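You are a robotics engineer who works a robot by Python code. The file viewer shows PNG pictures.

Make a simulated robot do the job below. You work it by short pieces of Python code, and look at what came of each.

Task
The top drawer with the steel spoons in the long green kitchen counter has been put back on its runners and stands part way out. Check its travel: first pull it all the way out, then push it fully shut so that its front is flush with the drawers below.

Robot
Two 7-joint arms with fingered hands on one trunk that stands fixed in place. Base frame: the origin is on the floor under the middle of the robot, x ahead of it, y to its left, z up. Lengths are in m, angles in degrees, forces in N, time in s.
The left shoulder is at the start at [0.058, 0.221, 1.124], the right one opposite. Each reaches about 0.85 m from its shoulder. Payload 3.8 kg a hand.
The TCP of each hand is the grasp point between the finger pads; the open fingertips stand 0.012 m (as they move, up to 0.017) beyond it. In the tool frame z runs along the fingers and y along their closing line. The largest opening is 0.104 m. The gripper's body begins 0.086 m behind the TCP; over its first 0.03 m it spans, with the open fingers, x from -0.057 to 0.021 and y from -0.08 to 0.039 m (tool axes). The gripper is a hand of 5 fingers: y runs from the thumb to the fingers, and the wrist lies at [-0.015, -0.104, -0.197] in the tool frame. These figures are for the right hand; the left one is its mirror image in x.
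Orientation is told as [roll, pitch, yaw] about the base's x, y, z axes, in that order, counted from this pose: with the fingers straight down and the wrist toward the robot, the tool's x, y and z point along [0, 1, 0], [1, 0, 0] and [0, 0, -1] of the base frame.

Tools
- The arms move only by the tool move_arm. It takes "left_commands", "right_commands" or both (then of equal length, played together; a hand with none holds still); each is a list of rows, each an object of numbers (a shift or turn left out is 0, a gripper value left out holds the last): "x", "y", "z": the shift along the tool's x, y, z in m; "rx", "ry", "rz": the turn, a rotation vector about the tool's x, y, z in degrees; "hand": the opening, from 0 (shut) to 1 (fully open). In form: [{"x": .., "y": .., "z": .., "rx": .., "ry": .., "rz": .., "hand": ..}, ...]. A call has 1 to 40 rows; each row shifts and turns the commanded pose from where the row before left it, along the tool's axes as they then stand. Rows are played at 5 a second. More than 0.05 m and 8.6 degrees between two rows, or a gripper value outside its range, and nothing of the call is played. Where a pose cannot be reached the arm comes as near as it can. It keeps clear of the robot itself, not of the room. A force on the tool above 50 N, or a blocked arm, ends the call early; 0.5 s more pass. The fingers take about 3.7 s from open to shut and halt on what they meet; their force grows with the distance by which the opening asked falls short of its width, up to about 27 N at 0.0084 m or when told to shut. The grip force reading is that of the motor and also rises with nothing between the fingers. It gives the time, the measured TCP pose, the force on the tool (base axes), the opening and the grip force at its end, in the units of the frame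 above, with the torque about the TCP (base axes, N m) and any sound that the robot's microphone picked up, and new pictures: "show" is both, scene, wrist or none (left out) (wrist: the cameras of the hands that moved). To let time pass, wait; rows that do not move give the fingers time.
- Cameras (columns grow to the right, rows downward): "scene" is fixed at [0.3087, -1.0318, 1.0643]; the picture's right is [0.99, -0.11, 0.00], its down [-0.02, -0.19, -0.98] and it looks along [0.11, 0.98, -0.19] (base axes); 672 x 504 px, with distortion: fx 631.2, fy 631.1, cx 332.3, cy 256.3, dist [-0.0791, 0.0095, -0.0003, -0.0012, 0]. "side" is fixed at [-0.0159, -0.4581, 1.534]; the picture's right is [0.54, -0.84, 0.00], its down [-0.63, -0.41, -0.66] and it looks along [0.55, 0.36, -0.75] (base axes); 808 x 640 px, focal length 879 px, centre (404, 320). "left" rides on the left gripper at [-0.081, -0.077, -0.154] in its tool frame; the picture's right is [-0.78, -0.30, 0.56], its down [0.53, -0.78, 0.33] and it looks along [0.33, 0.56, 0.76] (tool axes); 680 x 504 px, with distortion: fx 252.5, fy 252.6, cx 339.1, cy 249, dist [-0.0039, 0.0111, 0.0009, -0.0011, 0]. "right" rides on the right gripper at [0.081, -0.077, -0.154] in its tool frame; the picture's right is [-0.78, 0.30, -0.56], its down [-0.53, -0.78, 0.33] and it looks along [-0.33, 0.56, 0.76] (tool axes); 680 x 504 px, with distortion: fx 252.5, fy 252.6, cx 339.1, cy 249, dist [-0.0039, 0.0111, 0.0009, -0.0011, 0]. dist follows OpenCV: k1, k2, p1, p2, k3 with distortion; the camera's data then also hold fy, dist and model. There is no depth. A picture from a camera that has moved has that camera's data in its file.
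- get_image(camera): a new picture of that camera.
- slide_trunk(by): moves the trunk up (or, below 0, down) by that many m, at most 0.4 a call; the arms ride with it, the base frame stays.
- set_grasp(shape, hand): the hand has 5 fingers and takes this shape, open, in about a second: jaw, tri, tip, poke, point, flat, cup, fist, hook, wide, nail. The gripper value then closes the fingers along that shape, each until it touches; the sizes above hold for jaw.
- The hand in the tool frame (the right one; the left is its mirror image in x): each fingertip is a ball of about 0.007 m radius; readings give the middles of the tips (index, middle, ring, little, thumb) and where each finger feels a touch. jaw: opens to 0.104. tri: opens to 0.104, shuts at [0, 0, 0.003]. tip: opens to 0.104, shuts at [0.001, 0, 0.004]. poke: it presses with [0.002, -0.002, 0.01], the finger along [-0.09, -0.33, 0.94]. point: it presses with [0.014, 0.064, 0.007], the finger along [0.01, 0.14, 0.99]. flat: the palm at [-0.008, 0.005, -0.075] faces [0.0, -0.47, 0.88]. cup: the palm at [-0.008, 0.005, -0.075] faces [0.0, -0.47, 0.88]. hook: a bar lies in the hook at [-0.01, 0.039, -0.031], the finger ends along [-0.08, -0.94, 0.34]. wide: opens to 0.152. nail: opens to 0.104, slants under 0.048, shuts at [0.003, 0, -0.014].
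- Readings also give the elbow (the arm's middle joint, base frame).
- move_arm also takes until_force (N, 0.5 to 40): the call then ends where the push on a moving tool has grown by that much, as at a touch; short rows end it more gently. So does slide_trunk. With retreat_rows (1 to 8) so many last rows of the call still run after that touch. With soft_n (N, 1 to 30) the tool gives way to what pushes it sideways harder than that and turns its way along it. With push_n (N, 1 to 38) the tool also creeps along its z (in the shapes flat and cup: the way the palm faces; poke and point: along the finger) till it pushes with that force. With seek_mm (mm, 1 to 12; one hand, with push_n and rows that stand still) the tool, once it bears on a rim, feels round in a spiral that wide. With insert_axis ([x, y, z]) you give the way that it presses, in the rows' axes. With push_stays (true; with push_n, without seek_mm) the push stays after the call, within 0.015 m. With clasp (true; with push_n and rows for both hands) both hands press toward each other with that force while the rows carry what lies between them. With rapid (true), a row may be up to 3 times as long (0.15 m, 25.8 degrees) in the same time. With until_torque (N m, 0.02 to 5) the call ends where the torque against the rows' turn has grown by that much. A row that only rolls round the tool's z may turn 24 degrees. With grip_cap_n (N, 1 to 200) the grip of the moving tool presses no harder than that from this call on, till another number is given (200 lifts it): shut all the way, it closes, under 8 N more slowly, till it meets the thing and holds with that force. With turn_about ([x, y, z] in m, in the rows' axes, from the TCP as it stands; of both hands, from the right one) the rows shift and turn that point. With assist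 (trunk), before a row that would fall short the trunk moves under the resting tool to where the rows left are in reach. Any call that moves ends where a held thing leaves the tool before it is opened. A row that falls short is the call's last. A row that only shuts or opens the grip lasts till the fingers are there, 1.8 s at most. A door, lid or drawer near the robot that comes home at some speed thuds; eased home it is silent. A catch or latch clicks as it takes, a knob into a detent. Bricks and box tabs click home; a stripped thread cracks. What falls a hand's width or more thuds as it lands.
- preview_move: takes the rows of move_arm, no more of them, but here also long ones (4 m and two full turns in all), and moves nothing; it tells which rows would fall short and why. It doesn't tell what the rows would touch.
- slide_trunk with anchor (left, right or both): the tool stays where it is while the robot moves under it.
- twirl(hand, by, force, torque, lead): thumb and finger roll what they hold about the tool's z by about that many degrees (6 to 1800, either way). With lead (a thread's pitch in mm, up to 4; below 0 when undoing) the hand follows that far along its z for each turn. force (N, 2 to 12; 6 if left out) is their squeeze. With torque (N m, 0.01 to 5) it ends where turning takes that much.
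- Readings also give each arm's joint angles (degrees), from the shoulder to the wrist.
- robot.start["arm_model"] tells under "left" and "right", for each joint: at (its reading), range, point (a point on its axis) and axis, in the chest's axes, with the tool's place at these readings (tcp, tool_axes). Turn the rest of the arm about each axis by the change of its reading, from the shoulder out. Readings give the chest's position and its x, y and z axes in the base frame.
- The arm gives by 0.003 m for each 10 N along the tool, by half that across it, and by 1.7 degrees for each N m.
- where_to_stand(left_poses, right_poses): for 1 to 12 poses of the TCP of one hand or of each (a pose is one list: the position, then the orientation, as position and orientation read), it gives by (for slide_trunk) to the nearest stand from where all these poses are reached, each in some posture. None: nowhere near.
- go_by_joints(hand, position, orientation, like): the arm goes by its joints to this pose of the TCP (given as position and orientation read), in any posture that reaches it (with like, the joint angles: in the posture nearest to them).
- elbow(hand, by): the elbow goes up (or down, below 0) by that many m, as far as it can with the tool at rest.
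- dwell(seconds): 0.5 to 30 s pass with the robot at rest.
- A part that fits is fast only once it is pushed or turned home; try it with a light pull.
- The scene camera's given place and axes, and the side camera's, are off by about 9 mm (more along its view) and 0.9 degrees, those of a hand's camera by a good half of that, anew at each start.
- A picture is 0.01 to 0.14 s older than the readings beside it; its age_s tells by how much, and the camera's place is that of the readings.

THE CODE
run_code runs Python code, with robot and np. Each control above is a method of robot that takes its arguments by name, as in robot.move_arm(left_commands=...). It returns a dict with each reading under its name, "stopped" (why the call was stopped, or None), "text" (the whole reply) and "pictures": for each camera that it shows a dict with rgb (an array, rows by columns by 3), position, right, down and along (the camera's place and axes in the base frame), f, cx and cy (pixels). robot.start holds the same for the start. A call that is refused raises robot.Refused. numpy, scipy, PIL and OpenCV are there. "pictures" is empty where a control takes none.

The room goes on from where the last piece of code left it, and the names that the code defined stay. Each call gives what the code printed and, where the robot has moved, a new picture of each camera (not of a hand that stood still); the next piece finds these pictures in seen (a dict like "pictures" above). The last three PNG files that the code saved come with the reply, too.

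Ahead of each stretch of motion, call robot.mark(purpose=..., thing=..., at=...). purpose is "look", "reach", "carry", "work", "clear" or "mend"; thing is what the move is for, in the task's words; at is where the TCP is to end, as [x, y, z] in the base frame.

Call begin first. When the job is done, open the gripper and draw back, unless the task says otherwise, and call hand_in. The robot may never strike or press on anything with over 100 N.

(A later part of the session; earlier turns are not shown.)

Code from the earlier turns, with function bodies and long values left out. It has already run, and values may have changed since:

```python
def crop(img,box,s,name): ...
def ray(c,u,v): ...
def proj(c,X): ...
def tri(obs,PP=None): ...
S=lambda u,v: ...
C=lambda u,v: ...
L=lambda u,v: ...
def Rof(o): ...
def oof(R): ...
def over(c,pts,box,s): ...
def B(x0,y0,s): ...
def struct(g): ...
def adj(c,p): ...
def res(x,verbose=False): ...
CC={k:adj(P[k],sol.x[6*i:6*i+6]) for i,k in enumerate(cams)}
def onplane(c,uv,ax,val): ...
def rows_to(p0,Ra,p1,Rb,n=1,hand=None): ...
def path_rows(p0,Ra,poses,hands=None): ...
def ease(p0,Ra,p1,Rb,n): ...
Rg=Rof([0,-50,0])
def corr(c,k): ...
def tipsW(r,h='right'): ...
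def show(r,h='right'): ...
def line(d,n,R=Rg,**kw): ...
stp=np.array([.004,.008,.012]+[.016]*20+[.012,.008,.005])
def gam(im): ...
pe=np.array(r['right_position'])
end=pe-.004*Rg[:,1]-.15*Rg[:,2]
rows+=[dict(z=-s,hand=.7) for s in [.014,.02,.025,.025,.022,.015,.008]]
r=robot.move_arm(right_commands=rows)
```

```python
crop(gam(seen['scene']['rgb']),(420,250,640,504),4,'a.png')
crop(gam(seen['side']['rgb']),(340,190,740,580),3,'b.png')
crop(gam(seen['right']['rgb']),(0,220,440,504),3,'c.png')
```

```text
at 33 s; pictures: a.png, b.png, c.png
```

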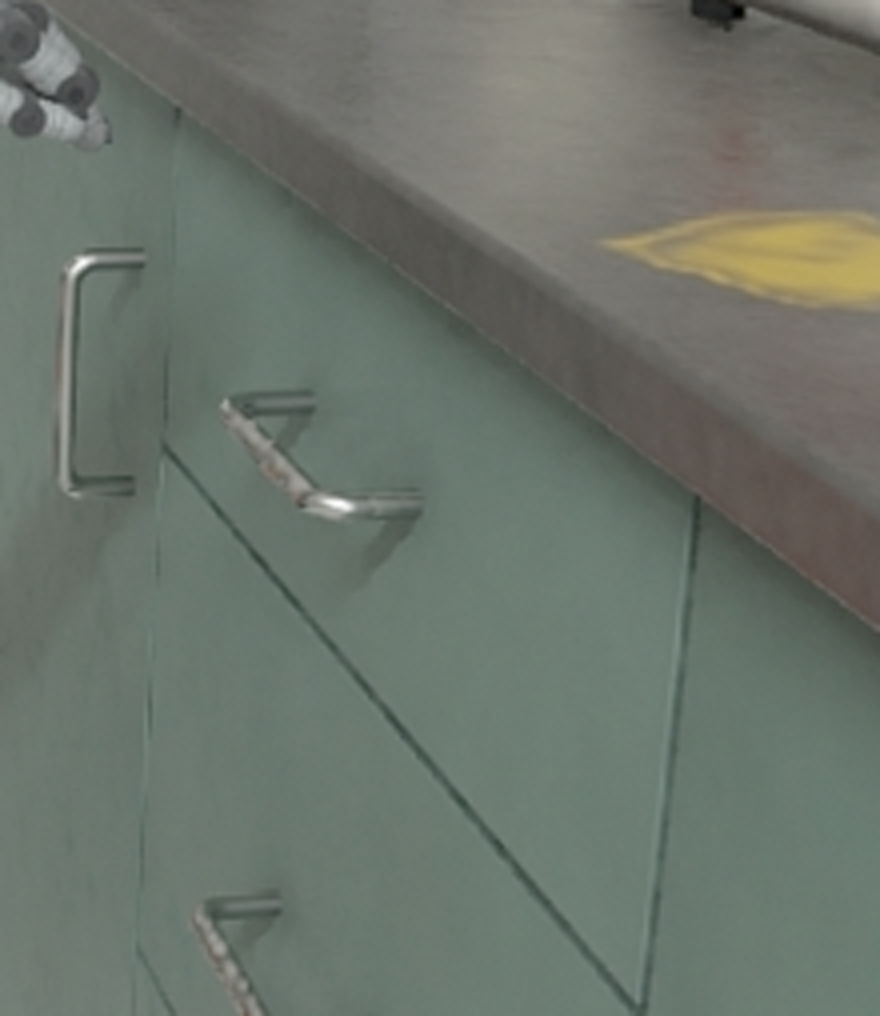

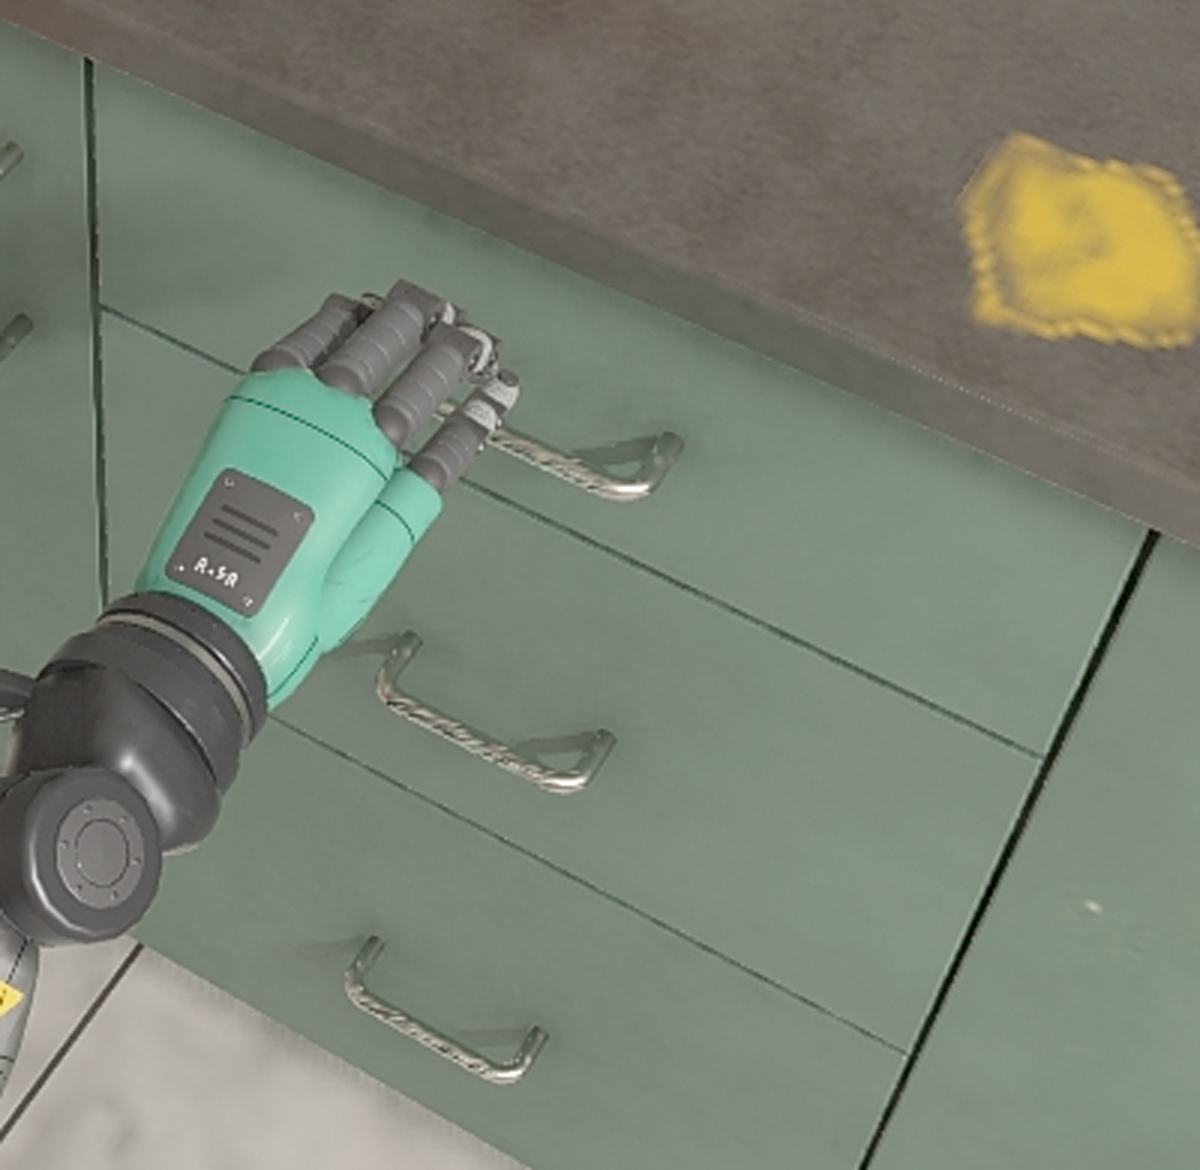

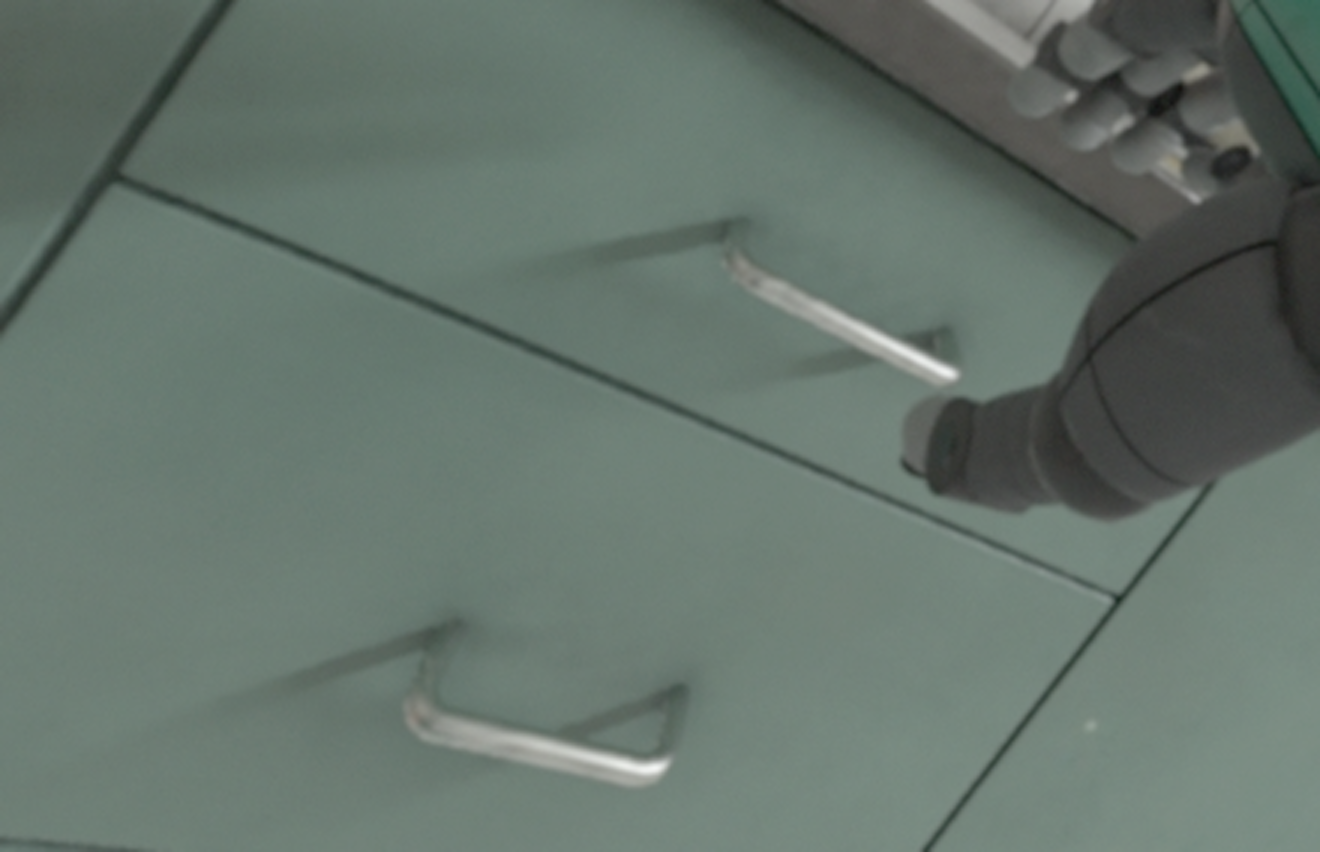

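Request:
hand_in()

```text
Handed in.
```

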